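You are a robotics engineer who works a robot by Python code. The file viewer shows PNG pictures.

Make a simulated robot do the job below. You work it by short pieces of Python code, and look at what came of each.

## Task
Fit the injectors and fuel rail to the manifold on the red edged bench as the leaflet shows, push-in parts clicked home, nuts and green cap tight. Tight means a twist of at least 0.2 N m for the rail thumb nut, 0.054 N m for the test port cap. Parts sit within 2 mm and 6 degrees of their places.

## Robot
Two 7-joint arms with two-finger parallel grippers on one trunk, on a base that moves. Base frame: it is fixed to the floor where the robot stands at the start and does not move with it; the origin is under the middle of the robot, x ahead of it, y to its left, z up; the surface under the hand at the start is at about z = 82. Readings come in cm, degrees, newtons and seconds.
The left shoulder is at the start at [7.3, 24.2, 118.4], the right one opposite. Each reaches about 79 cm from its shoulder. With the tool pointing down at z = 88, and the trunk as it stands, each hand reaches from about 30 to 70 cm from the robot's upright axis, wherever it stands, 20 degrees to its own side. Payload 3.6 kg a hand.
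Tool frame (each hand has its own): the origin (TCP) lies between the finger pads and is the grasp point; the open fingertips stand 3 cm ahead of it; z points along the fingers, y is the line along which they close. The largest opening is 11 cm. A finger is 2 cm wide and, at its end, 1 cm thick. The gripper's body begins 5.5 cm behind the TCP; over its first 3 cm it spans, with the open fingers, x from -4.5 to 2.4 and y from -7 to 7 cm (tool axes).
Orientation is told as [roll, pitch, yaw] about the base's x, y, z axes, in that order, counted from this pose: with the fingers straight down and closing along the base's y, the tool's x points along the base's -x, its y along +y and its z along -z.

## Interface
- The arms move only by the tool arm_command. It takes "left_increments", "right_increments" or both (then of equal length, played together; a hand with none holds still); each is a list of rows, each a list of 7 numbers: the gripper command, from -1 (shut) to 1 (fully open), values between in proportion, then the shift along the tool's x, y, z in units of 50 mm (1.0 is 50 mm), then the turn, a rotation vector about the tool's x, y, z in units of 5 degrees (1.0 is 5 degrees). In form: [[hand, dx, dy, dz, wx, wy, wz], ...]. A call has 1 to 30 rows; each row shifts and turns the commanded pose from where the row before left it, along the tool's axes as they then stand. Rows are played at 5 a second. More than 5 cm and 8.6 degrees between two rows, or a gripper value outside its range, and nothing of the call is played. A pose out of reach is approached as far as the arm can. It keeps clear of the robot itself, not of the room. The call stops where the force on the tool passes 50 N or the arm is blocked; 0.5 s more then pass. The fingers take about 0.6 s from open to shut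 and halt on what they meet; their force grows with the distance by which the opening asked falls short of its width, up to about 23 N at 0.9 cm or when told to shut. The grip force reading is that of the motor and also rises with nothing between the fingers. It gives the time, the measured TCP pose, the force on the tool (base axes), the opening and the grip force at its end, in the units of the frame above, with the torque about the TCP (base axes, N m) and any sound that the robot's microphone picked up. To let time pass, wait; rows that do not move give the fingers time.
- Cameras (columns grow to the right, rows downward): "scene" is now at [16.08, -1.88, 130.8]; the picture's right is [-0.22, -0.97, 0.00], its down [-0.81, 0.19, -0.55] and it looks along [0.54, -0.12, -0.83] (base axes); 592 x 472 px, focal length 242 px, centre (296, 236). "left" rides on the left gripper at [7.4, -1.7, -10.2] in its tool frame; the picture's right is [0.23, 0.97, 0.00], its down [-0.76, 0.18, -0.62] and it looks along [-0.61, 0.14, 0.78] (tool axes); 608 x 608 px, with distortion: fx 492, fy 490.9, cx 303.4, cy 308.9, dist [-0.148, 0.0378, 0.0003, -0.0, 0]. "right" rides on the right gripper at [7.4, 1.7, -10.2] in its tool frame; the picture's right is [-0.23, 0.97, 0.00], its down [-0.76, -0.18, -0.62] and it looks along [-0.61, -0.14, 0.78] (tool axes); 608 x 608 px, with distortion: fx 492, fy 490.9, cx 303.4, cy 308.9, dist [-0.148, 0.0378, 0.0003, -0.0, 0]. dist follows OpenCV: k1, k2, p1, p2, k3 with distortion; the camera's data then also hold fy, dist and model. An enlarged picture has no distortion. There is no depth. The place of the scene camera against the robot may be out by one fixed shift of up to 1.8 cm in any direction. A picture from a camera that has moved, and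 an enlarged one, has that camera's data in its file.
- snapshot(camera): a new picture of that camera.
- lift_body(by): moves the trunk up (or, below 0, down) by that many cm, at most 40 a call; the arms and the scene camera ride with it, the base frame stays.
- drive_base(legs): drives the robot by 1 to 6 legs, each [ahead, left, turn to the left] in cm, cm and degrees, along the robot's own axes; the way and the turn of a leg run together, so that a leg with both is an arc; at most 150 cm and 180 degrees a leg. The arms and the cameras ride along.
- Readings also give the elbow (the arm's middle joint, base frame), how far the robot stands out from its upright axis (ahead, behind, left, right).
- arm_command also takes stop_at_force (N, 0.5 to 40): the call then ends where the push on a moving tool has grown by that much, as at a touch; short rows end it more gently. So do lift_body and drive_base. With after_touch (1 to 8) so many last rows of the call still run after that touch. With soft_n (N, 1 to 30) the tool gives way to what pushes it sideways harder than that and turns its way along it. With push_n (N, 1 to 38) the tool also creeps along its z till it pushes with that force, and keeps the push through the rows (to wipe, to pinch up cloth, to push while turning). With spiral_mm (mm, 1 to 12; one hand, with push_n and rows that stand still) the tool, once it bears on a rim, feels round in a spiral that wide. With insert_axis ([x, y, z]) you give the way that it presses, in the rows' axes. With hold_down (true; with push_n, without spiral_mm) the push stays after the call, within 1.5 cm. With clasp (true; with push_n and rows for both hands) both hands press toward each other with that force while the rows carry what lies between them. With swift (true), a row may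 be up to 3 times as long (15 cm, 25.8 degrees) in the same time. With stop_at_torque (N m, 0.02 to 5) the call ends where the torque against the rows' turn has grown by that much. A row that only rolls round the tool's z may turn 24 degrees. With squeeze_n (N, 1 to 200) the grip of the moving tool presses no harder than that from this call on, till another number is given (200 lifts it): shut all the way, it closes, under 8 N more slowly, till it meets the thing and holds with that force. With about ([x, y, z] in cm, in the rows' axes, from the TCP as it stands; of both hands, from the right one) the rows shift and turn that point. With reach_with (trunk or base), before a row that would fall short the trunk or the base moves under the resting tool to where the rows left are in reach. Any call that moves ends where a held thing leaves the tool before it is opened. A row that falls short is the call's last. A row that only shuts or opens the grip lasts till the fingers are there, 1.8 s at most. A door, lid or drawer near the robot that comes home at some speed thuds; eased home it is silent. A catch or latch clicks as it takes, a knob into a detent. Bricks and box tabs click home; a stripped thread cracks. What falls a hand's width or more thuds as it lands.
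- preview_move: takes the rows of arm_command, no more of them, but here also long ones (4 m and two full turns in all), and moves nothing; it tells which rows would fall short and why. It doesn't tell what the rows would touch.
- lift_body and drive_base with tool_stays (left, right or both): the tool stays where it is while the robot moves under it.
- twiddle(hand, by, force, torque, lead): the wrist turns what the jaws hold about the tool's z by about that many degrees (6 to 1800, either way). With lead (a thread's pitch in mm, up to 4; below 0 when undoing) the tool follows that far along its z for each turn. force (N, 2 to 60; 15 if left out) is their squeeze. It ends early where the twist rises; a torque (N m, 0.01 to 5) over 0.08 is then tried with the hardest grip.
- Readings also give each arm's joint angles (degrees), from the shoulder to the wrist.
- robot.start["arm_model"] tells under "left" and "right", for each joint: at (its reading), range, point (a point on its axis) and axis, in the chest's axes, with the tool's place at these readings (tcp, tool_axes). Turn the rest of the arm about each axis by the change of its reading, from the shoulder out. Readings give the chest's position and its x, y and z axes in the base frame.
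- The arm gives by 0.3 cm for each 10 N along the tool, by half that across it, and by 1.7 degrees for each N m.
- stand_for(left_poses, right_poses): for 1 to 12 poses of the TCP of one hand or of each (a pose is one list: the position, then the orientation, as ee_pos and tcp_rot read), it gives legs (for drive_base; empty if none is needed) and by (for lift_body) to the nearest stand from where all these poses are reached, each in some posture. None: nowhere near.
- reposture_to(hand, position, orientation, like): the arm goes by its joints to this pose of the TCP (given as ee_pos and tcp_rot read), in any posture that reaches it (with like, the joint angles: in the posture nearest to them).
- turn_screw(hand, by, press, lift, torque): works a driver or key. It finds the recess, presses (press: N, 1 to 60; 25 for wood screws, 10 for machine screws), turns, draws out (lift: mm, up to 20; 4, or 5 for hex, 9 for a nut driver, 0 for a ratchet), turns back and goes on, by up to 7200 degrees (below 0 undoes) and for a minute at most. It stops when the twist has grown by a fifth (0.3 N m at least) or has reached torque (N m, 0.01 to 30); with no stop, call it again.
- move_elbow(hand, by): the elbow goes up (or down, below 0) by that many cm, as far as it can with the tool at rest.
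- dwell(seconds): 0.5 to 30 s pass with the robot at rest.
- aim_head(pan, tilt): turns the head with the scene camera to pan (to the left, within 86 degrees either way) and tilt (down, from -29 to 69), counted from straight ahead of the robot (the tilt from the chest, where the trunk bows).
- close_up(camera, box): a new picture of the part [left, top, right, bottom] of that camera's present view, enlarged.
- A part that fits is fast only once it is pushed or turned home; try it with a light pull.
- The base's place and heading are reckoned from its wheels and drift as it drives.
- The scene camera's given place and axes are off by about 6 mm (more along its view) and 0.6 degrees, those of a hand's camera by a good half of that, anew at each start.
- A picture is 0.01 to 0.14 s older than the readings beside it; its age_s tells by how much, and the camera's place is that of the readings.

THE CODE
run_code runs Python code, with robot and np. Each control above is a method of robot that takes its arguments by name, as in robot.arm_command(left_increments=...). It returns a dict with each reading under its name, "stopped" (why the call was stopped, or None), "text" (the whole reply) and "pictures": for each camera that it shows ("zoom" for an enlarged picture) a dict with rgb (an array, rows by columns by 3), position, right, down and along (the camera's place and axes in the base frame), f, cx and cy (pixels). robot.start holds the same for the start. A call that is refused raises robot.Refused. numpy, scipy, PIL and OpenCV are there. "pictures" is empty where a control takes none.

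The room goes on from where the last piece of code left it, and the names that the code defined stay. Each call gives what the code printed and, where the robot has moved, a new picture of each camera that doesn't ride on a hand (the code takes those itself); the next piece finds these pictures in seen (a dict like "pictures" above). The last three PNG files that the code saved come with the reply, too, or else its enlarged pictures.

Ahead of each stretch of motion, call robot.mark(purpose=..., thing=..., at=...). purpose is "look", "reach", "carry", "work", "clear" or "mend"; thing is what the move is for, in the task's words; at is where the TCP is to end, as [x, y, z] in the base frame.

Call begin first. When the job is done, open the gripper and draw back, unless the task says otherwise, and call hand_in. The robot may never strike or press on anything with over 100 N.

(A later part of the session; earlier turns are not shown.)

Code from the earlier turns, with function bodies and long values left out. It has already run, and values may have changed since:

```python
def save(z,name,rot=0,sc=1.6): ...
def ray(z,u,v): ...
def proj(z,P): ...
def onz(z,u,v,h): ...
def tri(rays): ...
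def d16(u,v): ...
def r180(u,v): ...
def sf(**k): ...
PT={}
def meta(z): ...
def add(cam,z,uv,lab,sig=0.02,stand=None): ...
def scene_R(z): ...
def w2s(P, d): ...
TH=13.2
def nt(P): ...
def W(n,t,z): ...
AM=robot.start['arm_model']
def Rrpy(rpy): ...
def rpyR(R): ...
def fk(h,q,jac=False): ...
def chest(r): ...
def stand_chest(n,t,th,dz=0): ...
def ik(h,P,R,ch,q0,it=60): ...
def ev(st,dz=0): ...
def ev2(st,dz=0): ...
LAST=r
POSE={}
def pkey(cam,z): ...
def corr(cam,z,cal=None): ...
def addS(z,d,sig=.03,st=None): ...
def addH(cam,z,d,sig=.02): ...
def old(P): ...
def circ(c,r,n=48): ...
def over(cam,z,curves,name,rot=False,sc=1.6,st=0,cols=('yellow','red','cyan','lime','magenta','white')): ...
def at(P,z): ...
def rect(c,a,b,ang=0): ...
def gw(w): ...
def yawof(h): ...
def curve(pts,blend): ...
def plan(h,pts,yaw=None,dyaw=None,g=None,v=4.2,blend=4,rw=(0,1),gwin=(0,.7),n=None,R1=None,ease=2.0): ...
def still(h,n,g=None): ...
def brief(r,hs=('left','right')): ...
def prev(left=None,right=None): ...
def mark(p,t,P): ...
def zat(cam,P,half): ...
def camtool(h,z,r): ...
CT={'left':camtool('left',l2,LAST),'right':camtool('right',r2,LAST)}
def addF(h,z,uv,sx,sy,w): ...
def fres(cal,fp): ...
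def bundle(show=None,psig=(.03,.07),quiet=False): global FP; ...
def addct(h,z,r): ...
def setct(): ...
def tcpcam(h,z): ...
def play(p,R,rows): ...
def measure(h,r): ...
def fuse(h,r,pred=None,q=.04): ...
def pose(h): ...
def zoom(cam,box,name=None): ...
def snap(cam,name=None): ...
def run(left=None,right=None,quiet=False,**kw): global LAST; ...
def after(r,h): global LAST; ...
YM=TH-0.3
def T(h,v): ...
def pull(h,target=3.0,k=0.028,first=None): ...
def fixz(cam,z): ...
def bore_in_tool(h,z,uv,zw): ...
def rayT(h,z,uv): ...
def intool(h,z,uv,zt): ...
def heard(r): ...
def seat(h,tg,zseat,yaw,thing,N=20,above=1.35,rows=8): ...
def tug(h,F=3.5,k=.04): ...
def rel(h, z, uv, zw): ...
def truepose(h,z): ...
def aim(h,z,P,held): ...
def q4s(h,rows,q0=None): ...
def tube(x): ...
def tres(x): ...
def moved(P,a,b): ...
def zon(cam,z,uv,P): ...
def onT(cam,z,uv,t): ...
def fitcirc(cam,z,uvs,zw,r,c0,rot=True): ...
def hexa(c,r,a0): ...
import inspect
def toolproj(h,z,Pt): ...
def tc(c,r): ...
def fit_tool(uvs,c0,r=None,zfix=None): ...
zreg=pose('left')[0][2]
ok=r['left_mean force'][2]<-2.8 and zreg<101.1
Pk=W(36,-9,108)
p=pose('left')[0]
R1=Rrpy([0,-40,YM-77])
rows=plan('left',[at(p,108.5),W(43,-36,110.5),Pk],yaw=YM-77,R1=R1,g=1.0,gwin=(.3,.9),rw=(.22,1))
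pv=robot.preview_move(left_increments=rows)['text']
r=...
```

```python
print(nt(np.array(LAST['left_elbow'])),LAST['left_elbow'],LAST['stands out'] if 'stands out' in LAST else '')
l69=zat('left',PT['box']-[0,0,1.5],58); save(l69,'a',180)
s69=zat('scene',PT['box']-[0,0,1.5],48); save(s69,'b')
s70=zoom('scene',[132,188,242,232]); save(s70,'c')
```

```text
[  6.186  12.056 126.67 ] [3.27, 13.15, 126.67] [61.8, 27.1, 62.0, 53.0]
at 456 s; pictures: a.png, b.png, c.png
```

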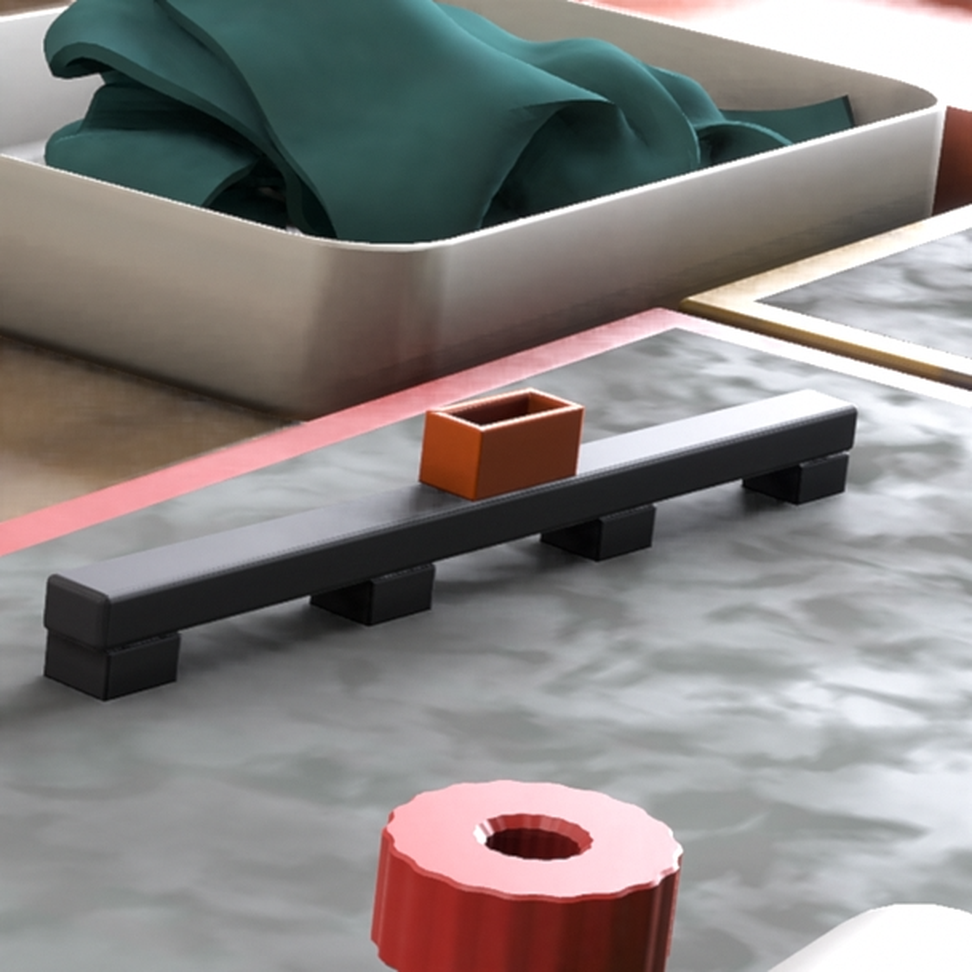

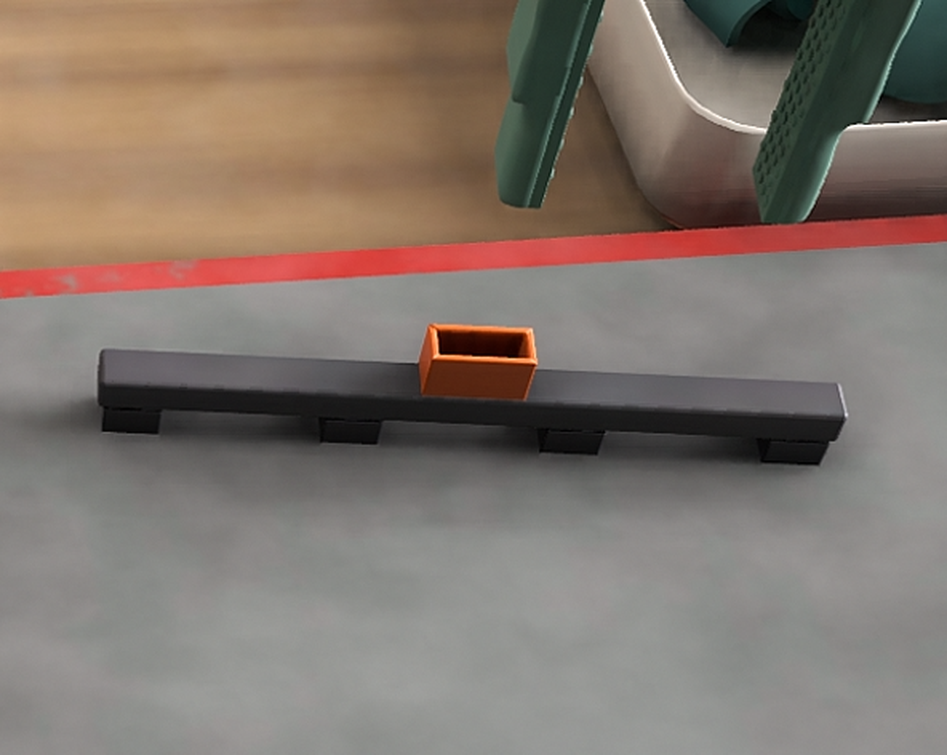

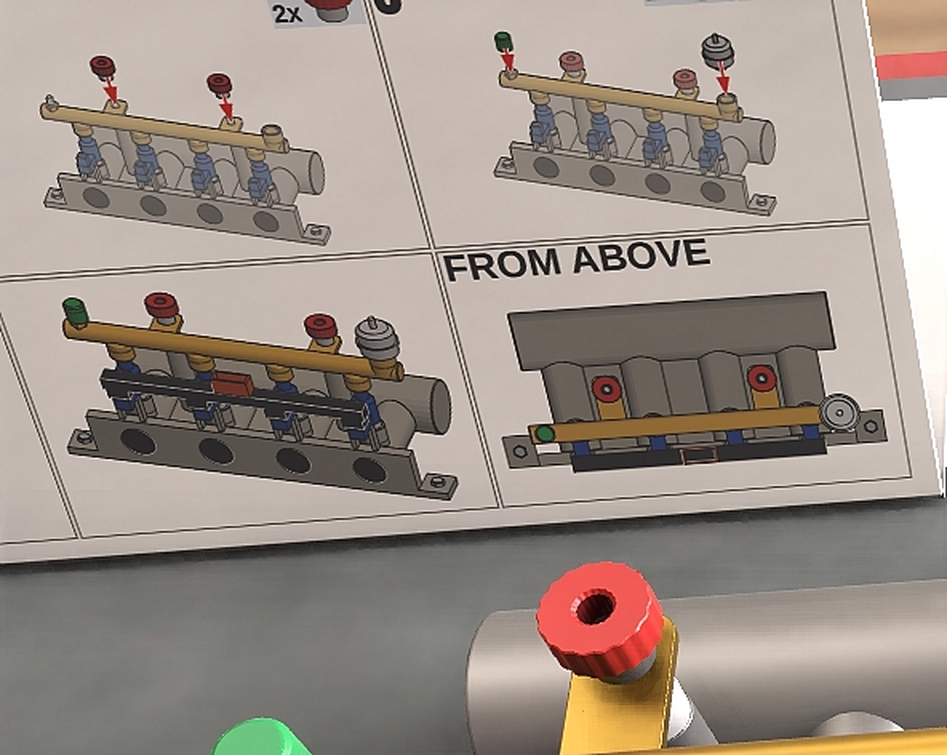

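```python
addH('left',l69,{'xA':(427,410),'xB':(481,429),'xC':(584,406),'xD':(530,389),'xB2':(474,501),'xC2':(576,476),'q1a':(105,701),'q1b':(176,681),'q2a':(369,626),'q2b':(430,608),'q3a':(598,561),'q3b':(651,546),'q4a':(798,504),'q4b':(844,491)},sig=.05)
addS(s69,{'xA':(430,323),'xB':(433,358),'xC':(537,361),'xD':(533,327),'xB2':(423,396),'xC2':(527,400),'q1a':(102,431),'q1b':(158,433),'q2a':(322,442),'q2b':(378,443),'q3a':(541,452),'q3b':(597,454),'q4a':(763,462),'q4b':(820,464)},sig=.05)
l70=zat('left',(PT['k1']+PT['k3'])/2-[0,0,.5],100); save(l70,'a',180)
over('left',l70,[PT[k] for k in ['k1','k2','k3','k4']],'b',rot=True)
s71=zat('scene',(PT['k1']+PT['k4'])/2,62); over('scene',s71,[PT[k] for k in ['k1','k2','k3','k4']],'c')
```

```text
at 456 s; pictures: a.png, b.png, c.png
```

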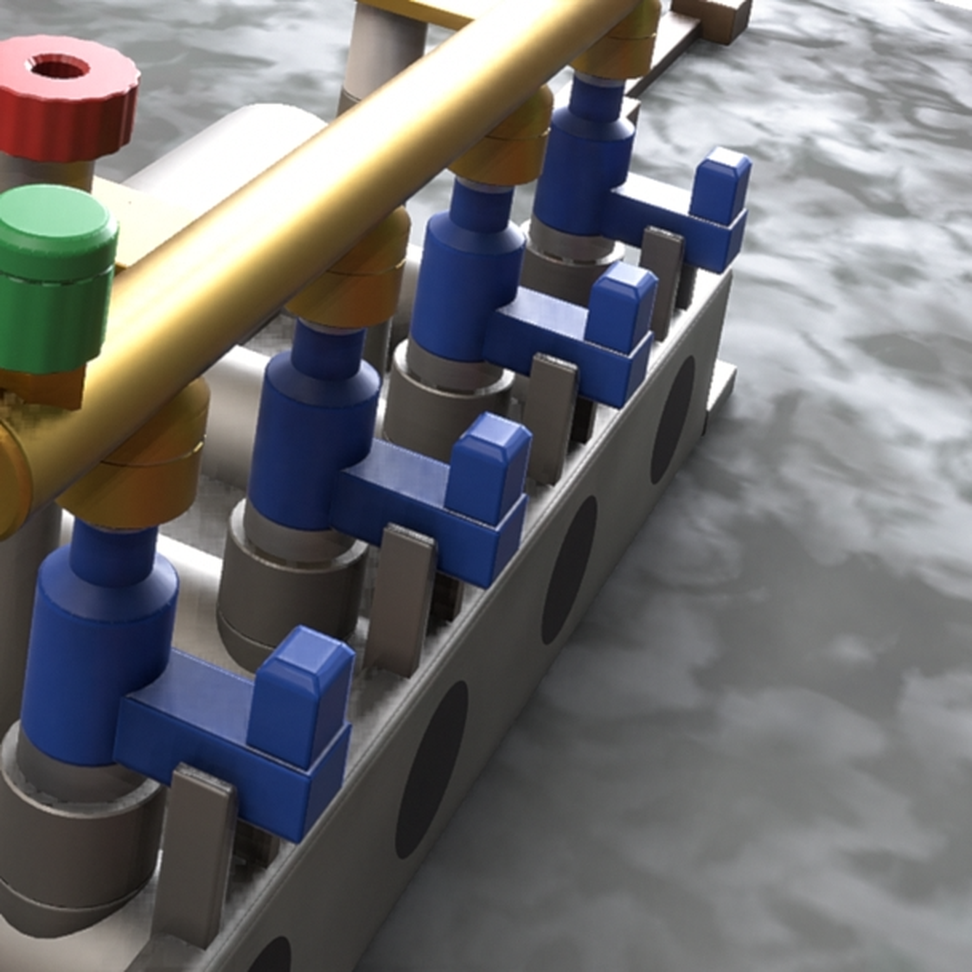

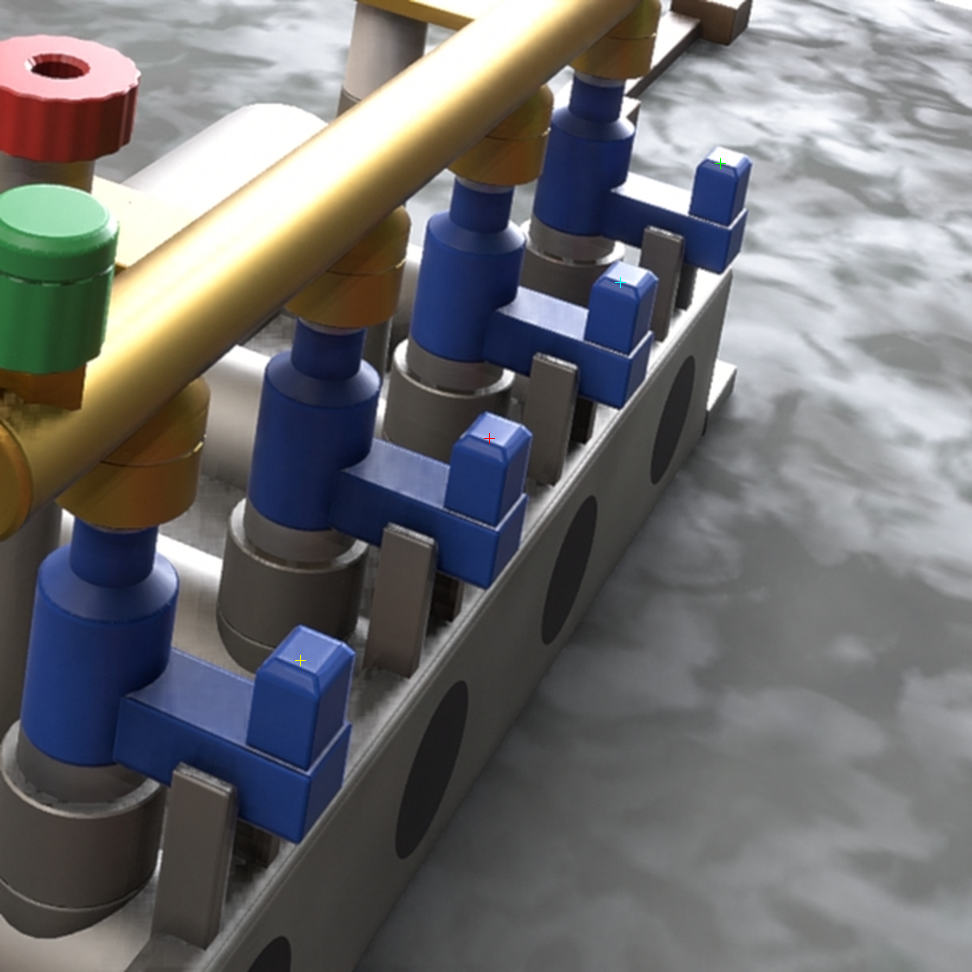

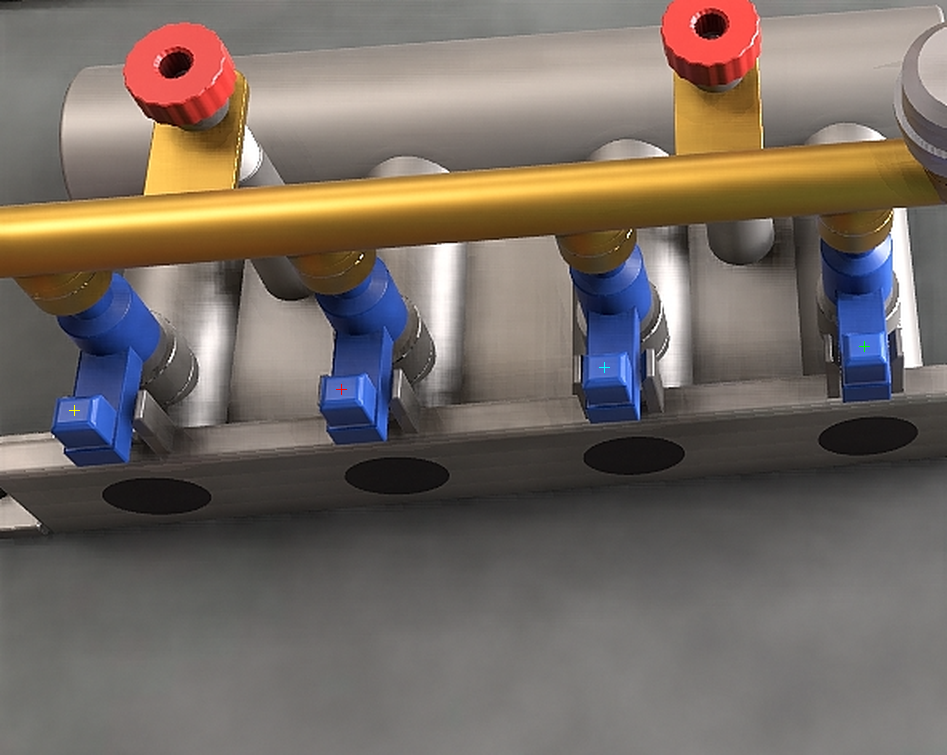

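```python
addH('left',l70,{'k1':(306,649),'k2':(493,428),'k3':(627,274.5),'k4':(725,157)},sig=.025)
addS(s71,{'k1':(76,411),'k2':(342,389),'k3':(604,366),'k4':(866,346)},sig=.04)
SL=['xA','xB','xC','xD','xB2','xC2','q1a','q1b','q2a','q2b','q3a','q3b','q4a','q4b']
bundle(['k1','k2','k3','k4']+SL,psig=(.06,.12),quiet=True)
Q=np.array([nt(PT[k]) for k in SL[6:]]); pf=np.polyfit(Q[:,1],Q[:,0],1); print('dir',np.degrees(np.arctan(-pf[0])))
for a,b in [('xA','xB'),('xB','xC'),('xB','xB2'),('q1a','q1b'),('q1a','q2a'),('q2a','q3a'),('q3a','q4a'),('q1a','q4b')]: print(a,b,np.linalg.norm(PT[a]-PT[b]).round(2))
bx=(PT['xA']+PT['xB']+PT['xC']+PT['xD'])/4; print('box',nt(bx))
print(POSE[pkey('left',l70)])
```

```text
chi2 408.6 dof 522 drift [-0.19   0.588  0.296] finger [0.968 0.098 2.929] fres 1.4
k1 [ 41.407 -23.929  91.354] [0.021 0.021 0.074] n 7 maxres 0.073
k2 [ 41.368 -31.124  91.36 ] [0.018 0.018 0.076] n 10 maxres 0.038
k3 [ 41.342 -38.29   91.325] [0.02  0.02  0.078] n 8 maxres 0.044
k4 [ 41.314 -45.514  91.329] [0.018 0.02  0.076] n 13 maxres 0.038
q1a [ 76.263 -58.434  81.966] [0.127 0.081 0.145] n 2 maxres 0.007
q1b [ 76.002 -60.272  81.955] [0.128 0.084 0.146] n 2 maxres 0.014
q2a [ 75.158 -65.612  81.93 ] [0.133 0.093 0.15 ] n 2 maxres 0.017
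q2b [ 74.902 -67.441  81.946] [0.135 0.097 0.152] n 2 maxres 0.001
q3a [ 74.001 -72.7    81.96 ] [0.14  0.108 0.157] n 2 maxres 0.009
q3b [ 73.729 -74.515  81.961] [0.143 0.113 0.159] n 2 maxres 0.0
q4a [ 72.876 -79.854  81.966] [0.15  0.127 0.164] n 2 maxres 0.009
q4b [ 72.632 -81.708  81.943] [0.153 0.132 0.166] n 2 maxres 0.006
xA [ 76.327 -68.724  85.729] [0.141 0.1   0.15 ] n 2 maxres 0.005
xB [ 74.763 -68.448  85.739] [0.136 0.098 0.148] n 2 maxres 0.016
xB2 [ 74.737 -68.455  84.135] [0.136 0.098 0.15 ] n 2 maxres 0.016
xC [ 74.268 -71.696  85.745] [0.14  0.105 0.151] n 2 maxres 0.022
xC2 [ 74.282 -71.777  84.089] [0.14  0.106 0.153] n 2 maxres 0.006
xD [ 75.848 -71.989  85.69 ] [0.145 0.107 0.153] n 2 maxres 0.031
OUT cap scene 0.099
OUT c4 scene 0.124
dir -8.984457083824799
xA xB 1.59
xB xC 3.28
xB xB2 1.6
q1a q1b 1.86
q1a q2a 7.26
q2a q3a 7.18
q3a q4a 7.24
q1a q4b 23.56
box [ 75.302 -70.214  85.726]
[ 0.012 -0.045 -0.017  0.092  0.082 -0.009]
at 456 s; pictures: none, as the robot has not moved
```

```python
def tr2(a,b): 
    q=tri([ray(corr('left',l69),*r180(*a)),ray(corr('scene',s69),*d16(*b))]); return nt(q[0]),q[1]
print('tray corner rim',tr2((400,247),(715,122)))
cl=corr('left',l69)
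for nn in (90,95,100):
    o,d=ray(cl,*r180(300,0)); s=(nn-nt(o)[0])/(nt(o+d)[0]-nt(o)[0]); print('cloth ray',nt(o+d*s))
Pg=at(bx,87.15); Pp=W(41.36,-34.71,95.3)
yg=TH+180-9.0
print(robot.stand_for(right_poses=[list(map(float,Pg))+[0,0,yg-360],list(map(float,Pp))+[0,0,YM-180]])['text'])
ch=chest(LAST)
for dz in (0,-4,-8,-12):
    c2=(ch[0]+[0,0,dz],ch[1])
    q,e,m,el=ik('right',Pg,Rrpy([0,0,yg]),c2,LAST['right_joint angles']); q2,e2,m2,el2=ik('right',Pp,Rrpy([0,0,YM+180]),c2,q)
    print(dz,q.round(0),round(e,2),round(m,1),'|',q2.round(0),round(e2,2),round(m2,1),nt(el2))
```

```text
tray corner rim (array([ 85.534, -81.035,  85.295]), [0.148, 0.148])
cloth ray [ 90.    -82.351  90.435]
cloth ray [ 95.    -89.573  88.637]
cloth ray [100.    -96.795  86.839]
legs: [[7.5, -7.5, 0.0]]
by: -10.0
0 [  71.   -8. -104.    2.  -92.   94.  -44.] 29.1 0.0 | [ -66.  -23. -147.    2. -164.  164. -172.] 99.31 0.0 [-12.865 -56.464 119.136]
-4 [  81.   13. -106.    5.  -97.   88.  -18.] 1.67 3.3 | [  86.    6.  -95.  105. -134.  105.   74.] 0.0 29.4 [ 46.721 -63.072 116.455]
-8 [  85.   17.  -99.   14. -108.   92.  -15.] 0.19 11.7 | [ 103.    5. -104.  106. -112.   89.   81.] 0.0 27.6 [ 46.86  -62.153 121.677]
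-12 [  90.   22. -101.   24. -109.   96.  -11.] 0.0 22.5 | [ 108.    5. -101.  106. -108.   92.   79.] 0.0 28.3 [ 46.466 -62.549 120.358]
at 456 s; pictures: scene
```

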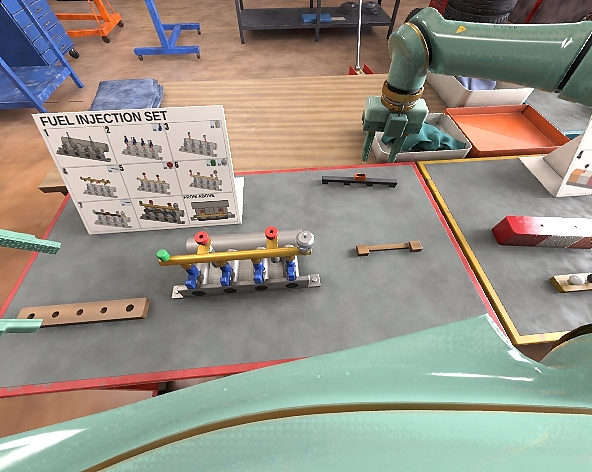

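```python
rows=plan('right',[at(bx,92),Pg],yaw=yg); prev(right=rows)
print(robot.stand_for(right_poses=[list(map(float,Pg))+[0,0,yg-360]])['text'])
print(LAST['text'][-700:])
print(AM['right']['range'])
```

```text
8 rows: right hand would fall short: row 6, 7 (row 6: the arm is stretched; short by 2.0 cm and 0.0 degrees; the last pose is in reach with the trunk moved by -15.0 cm; with reach_with the robot looks for a place from which the rows are in reach)
legs: [[7.5, 0.0, 0.0], [0.0, 0.0, 15.0]]
by: -10.0
42.0, -72.5, -42.0]
left_elbow: [3.27, 13.15, 126.67]
right_ee_pos: [77.9, -51.48, 104.14]
right_tcp_rot: [-0.2, -0.2, -177.4]
right_wrist_force: [-0.3, 0.3, -0.1]
right_wrist_torque: [0.01, -0.01, -0.04]
right_grip_width: 5.0
right_grip_force: 0.0
right_joint angles: [100.9, 49.0, -103.8, 85.3, -114.6, 96.9, 23.9]
right_elbow: [59.45, -73.65, 127.6]
left joints allow a turn about the tool's z of: [130.0, -210.0]
trunk travel left (down, up): [-37.6, 38.7]
robot x, y, heading: [17.44, -40.68, 20.8]
stands out: [61.8, 27.1, 62.0, 53.0]
chest position: [20.5, -39.12, 126.06]
chest axes: [[0.9322, 0.3506, -0.0898], [-0.352, 0.936, -0.0001], [0.0841, 0.0317, 0.996]]
head pan, tilt: [-12.9, 56.5]
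[[-66.0, 170.0], [-23.0, 147.0], [-147.0, 147.0], [2.0, 144.0], [-164.0, 164.0], [-164.0, 164.0], [-172.0, 172.0]]
at 456 s; pictures: scene
```

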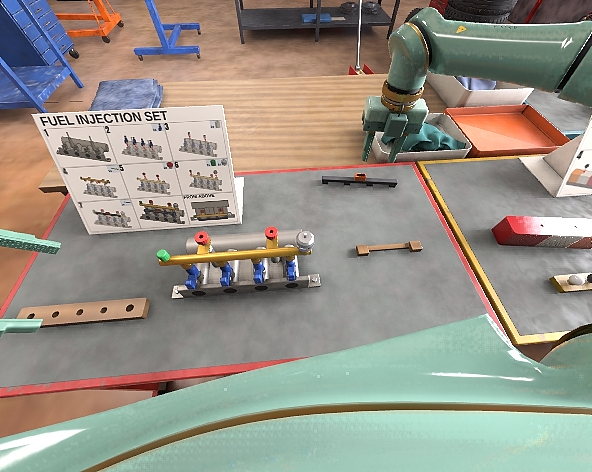

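```python
mark('reach','connector strip',Pg)
r=robot.lift_body(by=-13.0)
after(r,'left'); after(r,'right')
print(r['chest position'] if 'chest position' in r else '', r['stopped'])
rows=plan('right',[at(bx,90.6)],yaw=yg,v=3.5); prev(right=rows)
prev(right=plan('right',[at(bx,90.6),Pg],yaw=yg,v=3.5))
```

```text
left est [35.741 -9.061 95.602] [ -0.113 -39.513 -77.026]
left nt [35.842 -9.043 95.57 ] rot [ -0.1 -39.5 -77. ] F [0.3, 0.6, 0.0] T [0.0, 0.01, -0.02] w 10.97 gf 0.0 q [51, 106, -53, 134, 145, -62, -53]
t 458.3 stopped None | 
right est [ 63.949 -67.918  91.201] [  -0.179   -0.208 -190.564]
right nt [ 63.955 -67.898  91.18 ] rot [  -0.2   -0.2 -190.6] F [0.0, -0.3, 0.1] T [0.01, 0.0, 0.01] w 5.0 gf 0.1 q [99, 56, -92, 97, -124, 105, 26]
t 458.3 stopped None | 
[24.06, -37.82, 113.3] None
6 rows: every row is in reach
6 rows: every row is in reach
at 458 s; pictures: scene
```

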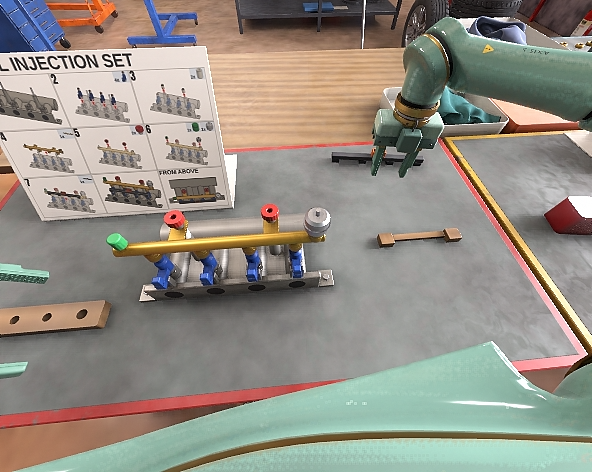

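```python
r=run(right=plan('right',[at(bx,90.4)],yaw=yg,v=3.2))
r71=snap('right'); save(r71,'a',180)
r72=zat('right',bx-[0,0,.8],100); save(r72,'b',180)
l71=zat('left',bx-[0,0,0],50); save(l71,'c',180)
```

```text
right est [ 75.404 -70.229  90.377] [   0.022   -0.057 -188.867] innov [ 0.157  0.014 -0.036]
right nt [ 75.419 -70.217  90.33 ] rot [   0.    -0.1 -188.8] F [-0.3, -0.8, 0.6] T [-0.03, -0.04, 0.01] w 5.0 gf 0.1 q [99, 38, -93, 56, -121, 103, 1]
t 459.9 stopped None | right joints allow a turn about the tool's z of: [180.0, -170.0]
at 460 s; pictures: scene, a.png, b.png, c.png
```

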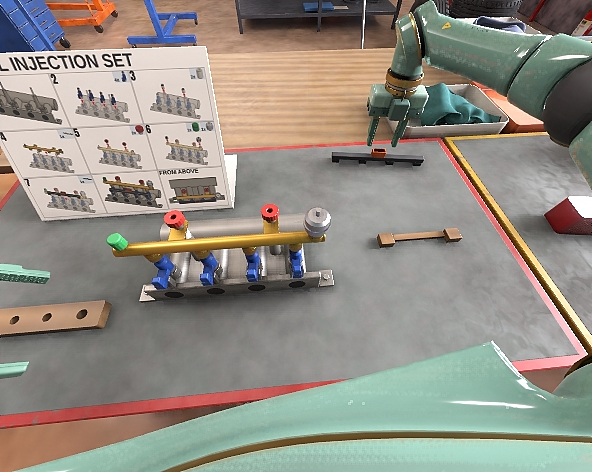

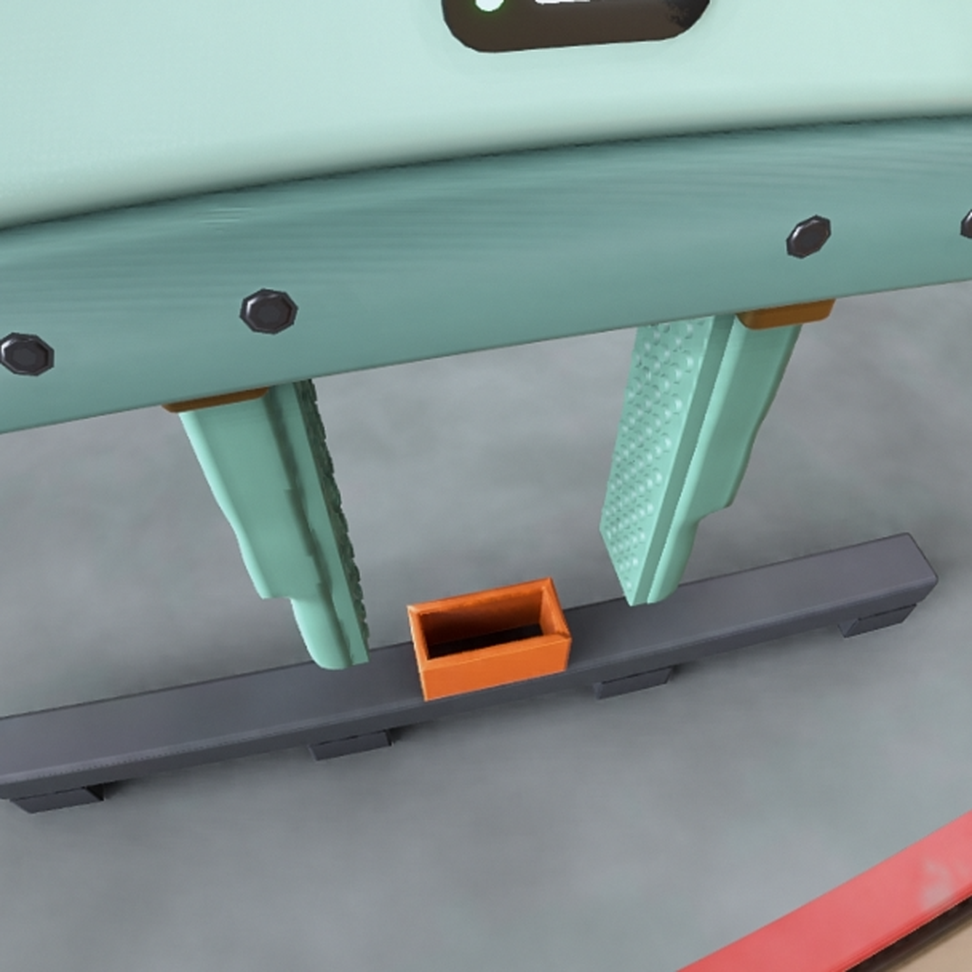

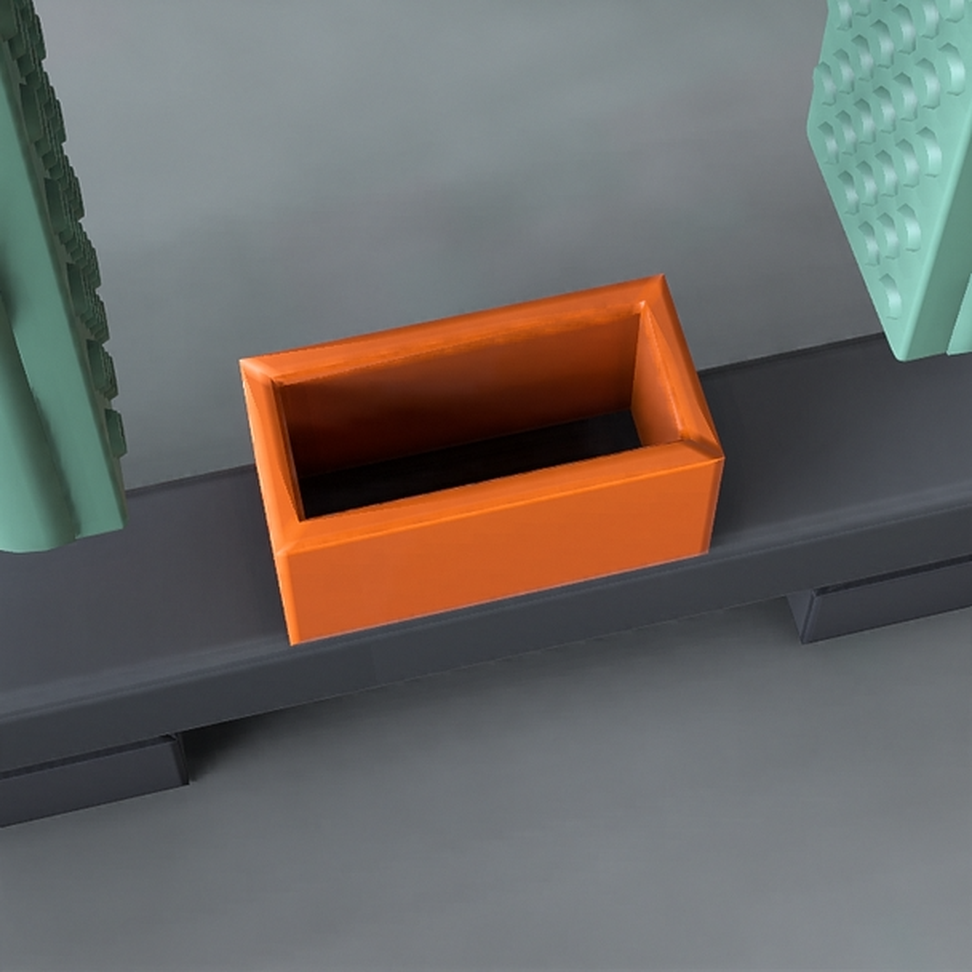

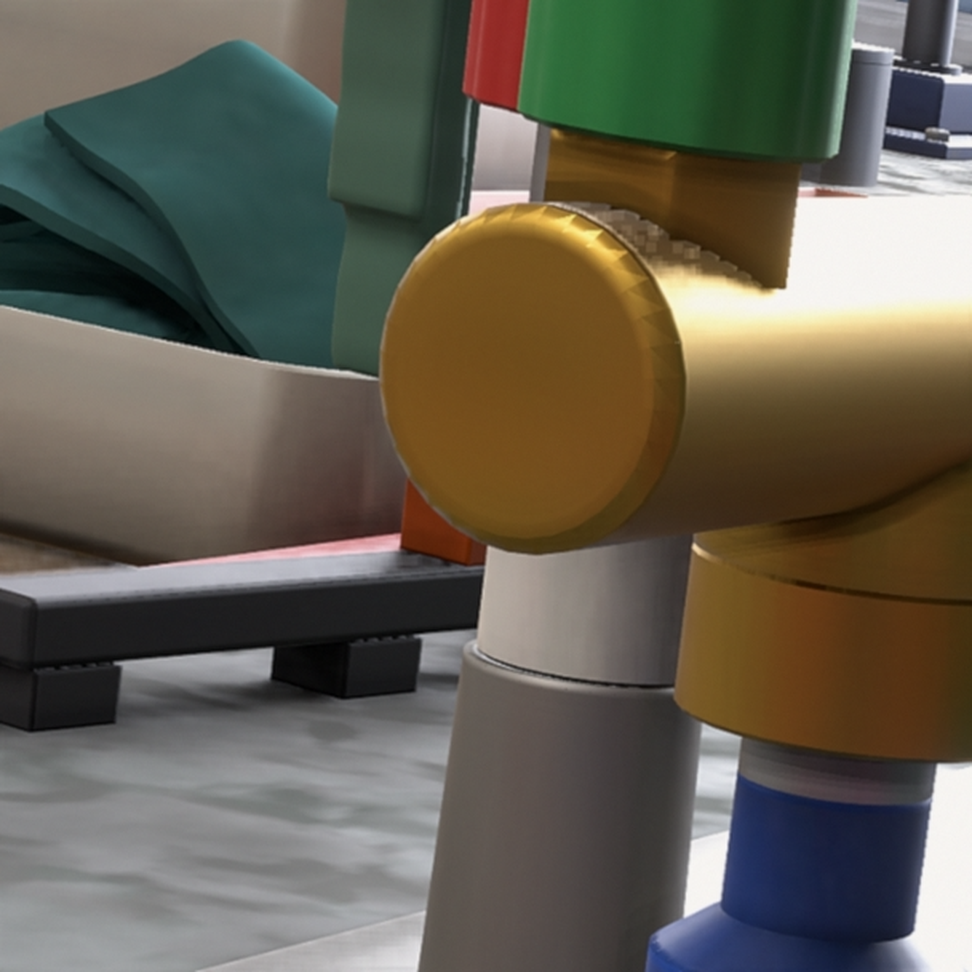

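```python
addH('right',r72,{'xC':(240,359),'xB':(663,274),'xA':(724,457),'xD':(275,555)},sig=.03)
bundle(['xA','xB','xC','xD','xB2','q1a','q4b'],psig=(.06,.12),quiet=True)
bx=(PT['xA']+PT['xB']+PT['xC']+PT['xD'])/4; print('box',nt(bx))
r73=zoom('right',[0,170,120,290]); save(r73,'a',180)
r74=zoom('right',[488,70,608,190]); save(r74,'b',180)
tgb=aim('right',r72,bx,np.zeros(3)); print(nt(tgb))
```

```text
chi2 410.3 dof 530 drift [-0.191  0.587  0.294] finger [0.969 0.098 2.926] fres 1.5
q1a [ 76.219 -58.434  82.016] [0.098 0.066 0.12 ] n 2 maxres 0.005
q4b [ 72.572 -81.685  82.001] [0.112 0.095 0.134] n 2 maxres 0.005
xA [ 76.277 -68.7    85.783] [0.062 0.055 0.109] n 3 maxres 0.015
xB [ 74.713 -68.446  85.786] [0.064 0.055 0.108] n 3 maxres 0.018
xB2 [ 74.686 -68.446  84.187] [0.101 0.075 0.124] n 2 maxres 0.017
xC [ 74.206 -71.695  85.8  ] [0.063 0.055 0.11 ] n 3 maxres 0.031
xD [ 75.769 -71.966  85.759] [0.062 0.055 0.112] n 3 maxres 0.034
OUT cap scene 0.098
OUT c4 scene 0.124
box [ 75.242 -70.202  85.782]
target in tool [-0.19   0.032  4.575] held [0. 0. 0.] truepose [ 75.436 -70.2    90.357]
[ 75.211 -70.231  90.377]
at 460 s; pictures: a.png, b.png
```

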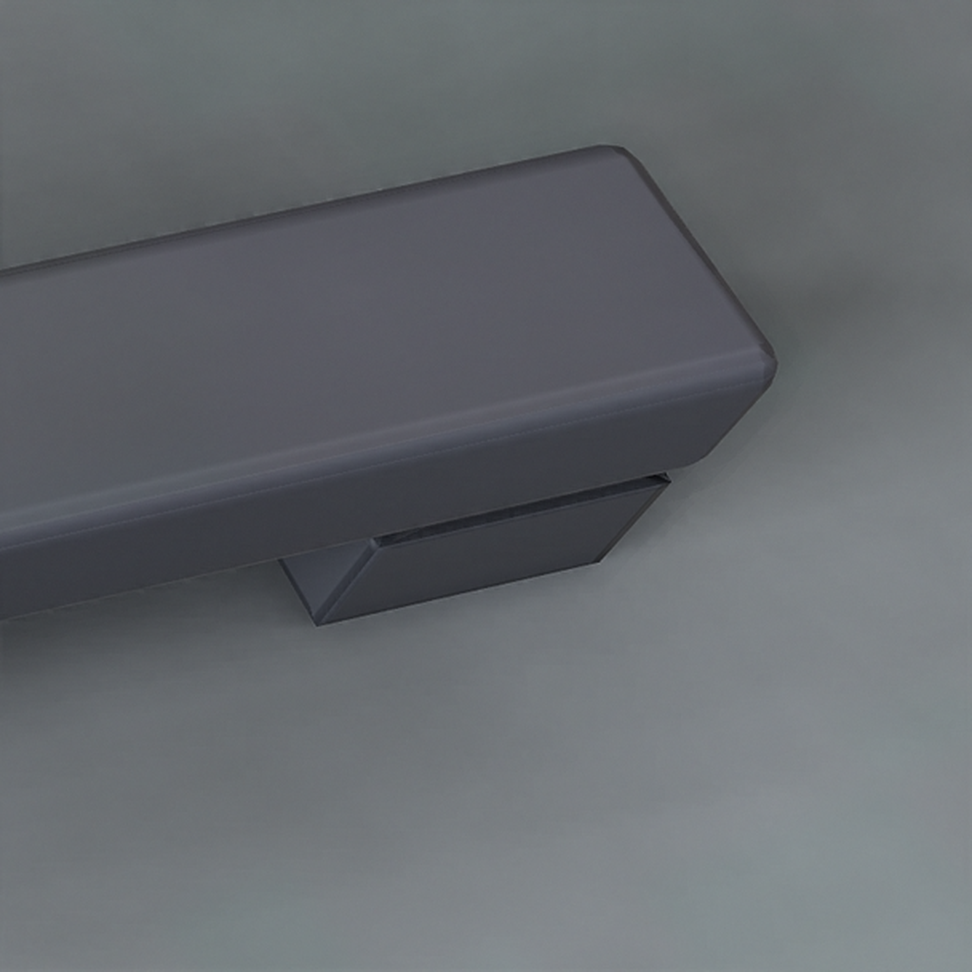

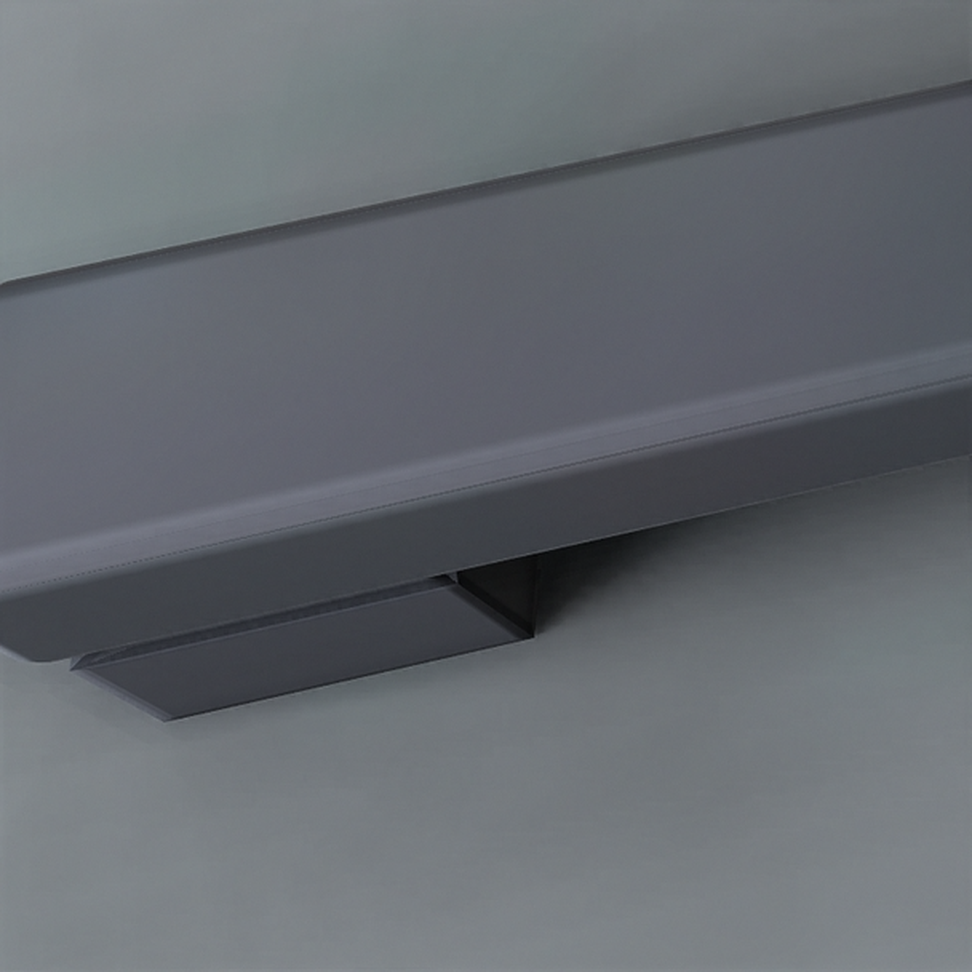

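```python
ztb=truepose('right',r72)[0][2]-82.0
pts=[(r73,(600,562)),(r73,(318,626)),(r72,(803,643)),(r72,(189,784)),(r74,(534,637)),(r74,(168,721))]
Pt=np.array([intool('right',z,u,ztb) for z,u in pts]); print(Pt)
pf=np.polyfit(Pt[:,1],Pt[:,0],1); print('slope deg',np.degrees(pf[0]),'x0',pf[1],'ymid',(Pt[0,1]+Pt[5,1]+Pt[1,1]+Pt[4,1]+Pt[2,1]+Pt[3,1])/6)
Wd=np.array([nt(T('right',p)) for p in Pt]); pf2=np.polyfit(Wd[:,1],Wd[:,0],1); print('dir',np.degrees(np.arctan(-pf2[0])), yawof('right')-TH)
```

```text
[[  0.71  -11.775   8.357]
 [  0.704  -9.875   8.357]
 [  0.674  -2.646   8.357]
 [  0.67    2.685   8.357]
 [  0.653   9.897   8.357]
 [  0.651  11.774   8.357]]
slope deg -0.14188417865768876 x0 0.6769912710093697 ymid 0.010106225522638512
dir -9.008800285778834 -188.86694055620012
at 460 s; pictures: none, as the robot has not moved
```

```python
mark('reach','connector strip',at(tgb,87.25))
r=run(right=plan('right',[at(tgb,87.25)],yaw=TH-189.0,g=gw(4.4),v=1.3,ease=1.5))
r75=zat('right',bx-[0,0,.8],130); save(r75,'a',180)
s75=zat('scene',bx-[0,0,.8],20); save(s75,'b')
```

```text
right est [ 75.169 -70.219  87.269] [   0.032    0.028 -189.188] innov [-0.071  0.003  0.031]
right nt [ 75.15  -70.092  87.32 ] rot [   0.     0.1 -189.3] F [-0.2, -0.4, -0.3] T [-0.04, 0.0, 0.03] w 4.41 gf 0.1 q [96, 38, -93, 56, -121, 99, 4]
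t 461.0 stopped None | right joints allow a turn about the tool's z of: [180.0, -180.0]
at 461 s; pictures: scene, a.png, b.png
```

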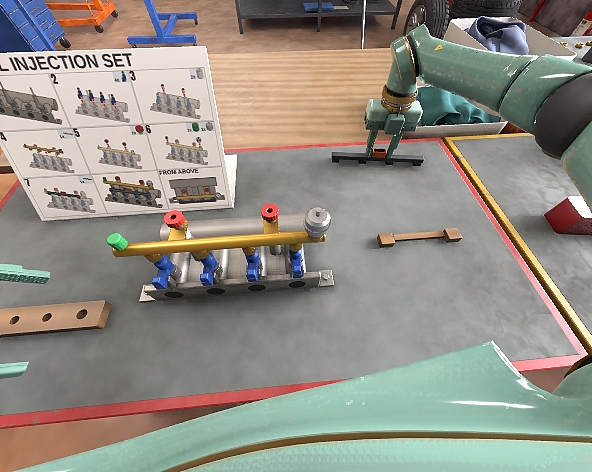

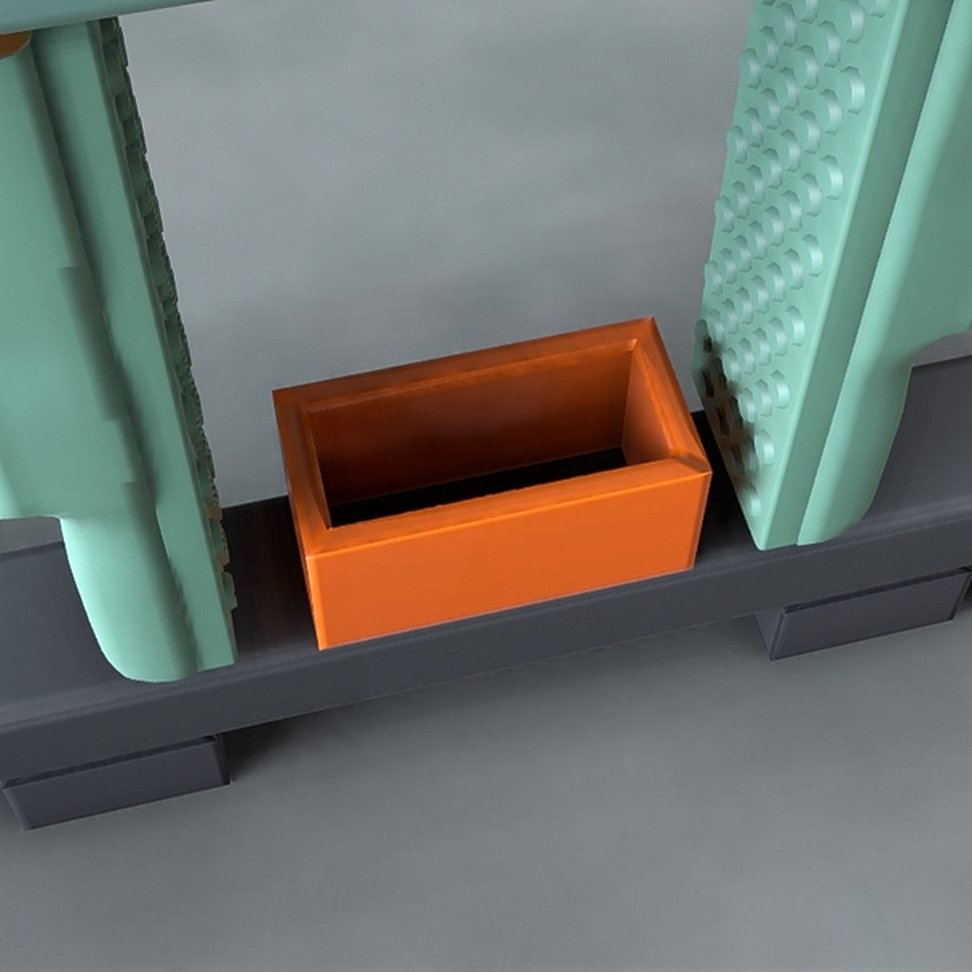

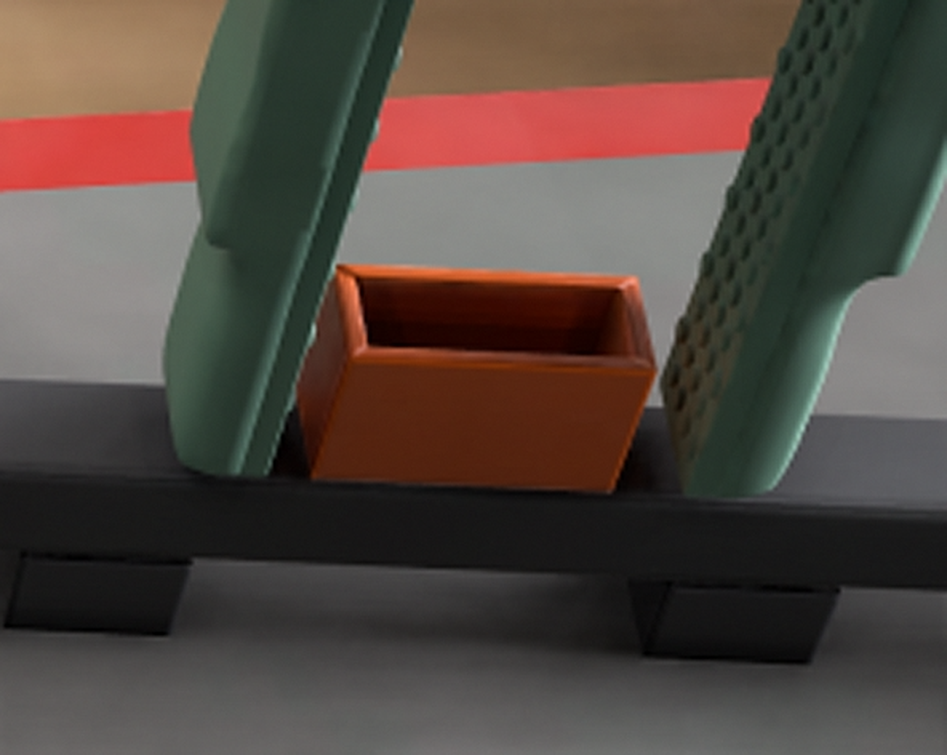

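```python
addH('right',r75,{'xC':(273,390),'xB':(653,317),'xA':(711,472),'xD':(305,556)},sig=.03)
bundle([],psig=(.06,.12),quiet=True)
bx=(PT['xA']+PT['xB']+PT['xC']+PT['xD'])/4; print('box',nt(bx)); tgb=aim('right',r75,bx,np.zeros(3))
ztb=truepose('right',r75)[0][2]-bx[2]; print('ztb',ztb)
dzz=float(np.clip(ztb+1.6-2.93-.06,0,.12)); print(dzz)
r=run(right=[[gw(3.7),0,0,dzz/5,0,0,0],[-1,0,0,0,0,0,0]]+[[-1,0,0,0,0,0,0]],squeeze_n=200)
r76=zat('right',bx-[0,0,.8],130); save(r76,'a',180)
r76f=snap('right'); save(r76f,'b',180)
```

```text
chi2 411.1 dof 538 drift [-0.191  0.588  0.295] finger [0.968 0.098 2.926] fres 1.4
OUT cap scene 0.099
OUT c4 scene 0.124
box [ 75.261 -70.205  85.765]
target in tool [ 0.116 -0.042  1.523] held [0. 0. 0.] truepose [ 75.141 -70.227  87.289]
ztb 1.5234158885507156
0.12
right est [ 75.166 -70.218  87.199] [   0.015    0.109 -189.261] innov [-0.006  0.     0.083]
right nt [ 75.169 -70.097  87.27 ] rot [  -0.1    0.2 -189.3] F [1.5, -0.4, 2.8] T [0.06, -0.04, 0.03] w 3.24 gf 23.4 q [96, 38, -92, 56, -121, 99, 4]
t 461.7 stopped None | right joints allow a turn about the tool's z of: [180.0, -180.0]
at 462 s; pictures: scene, a.png, b.png
```

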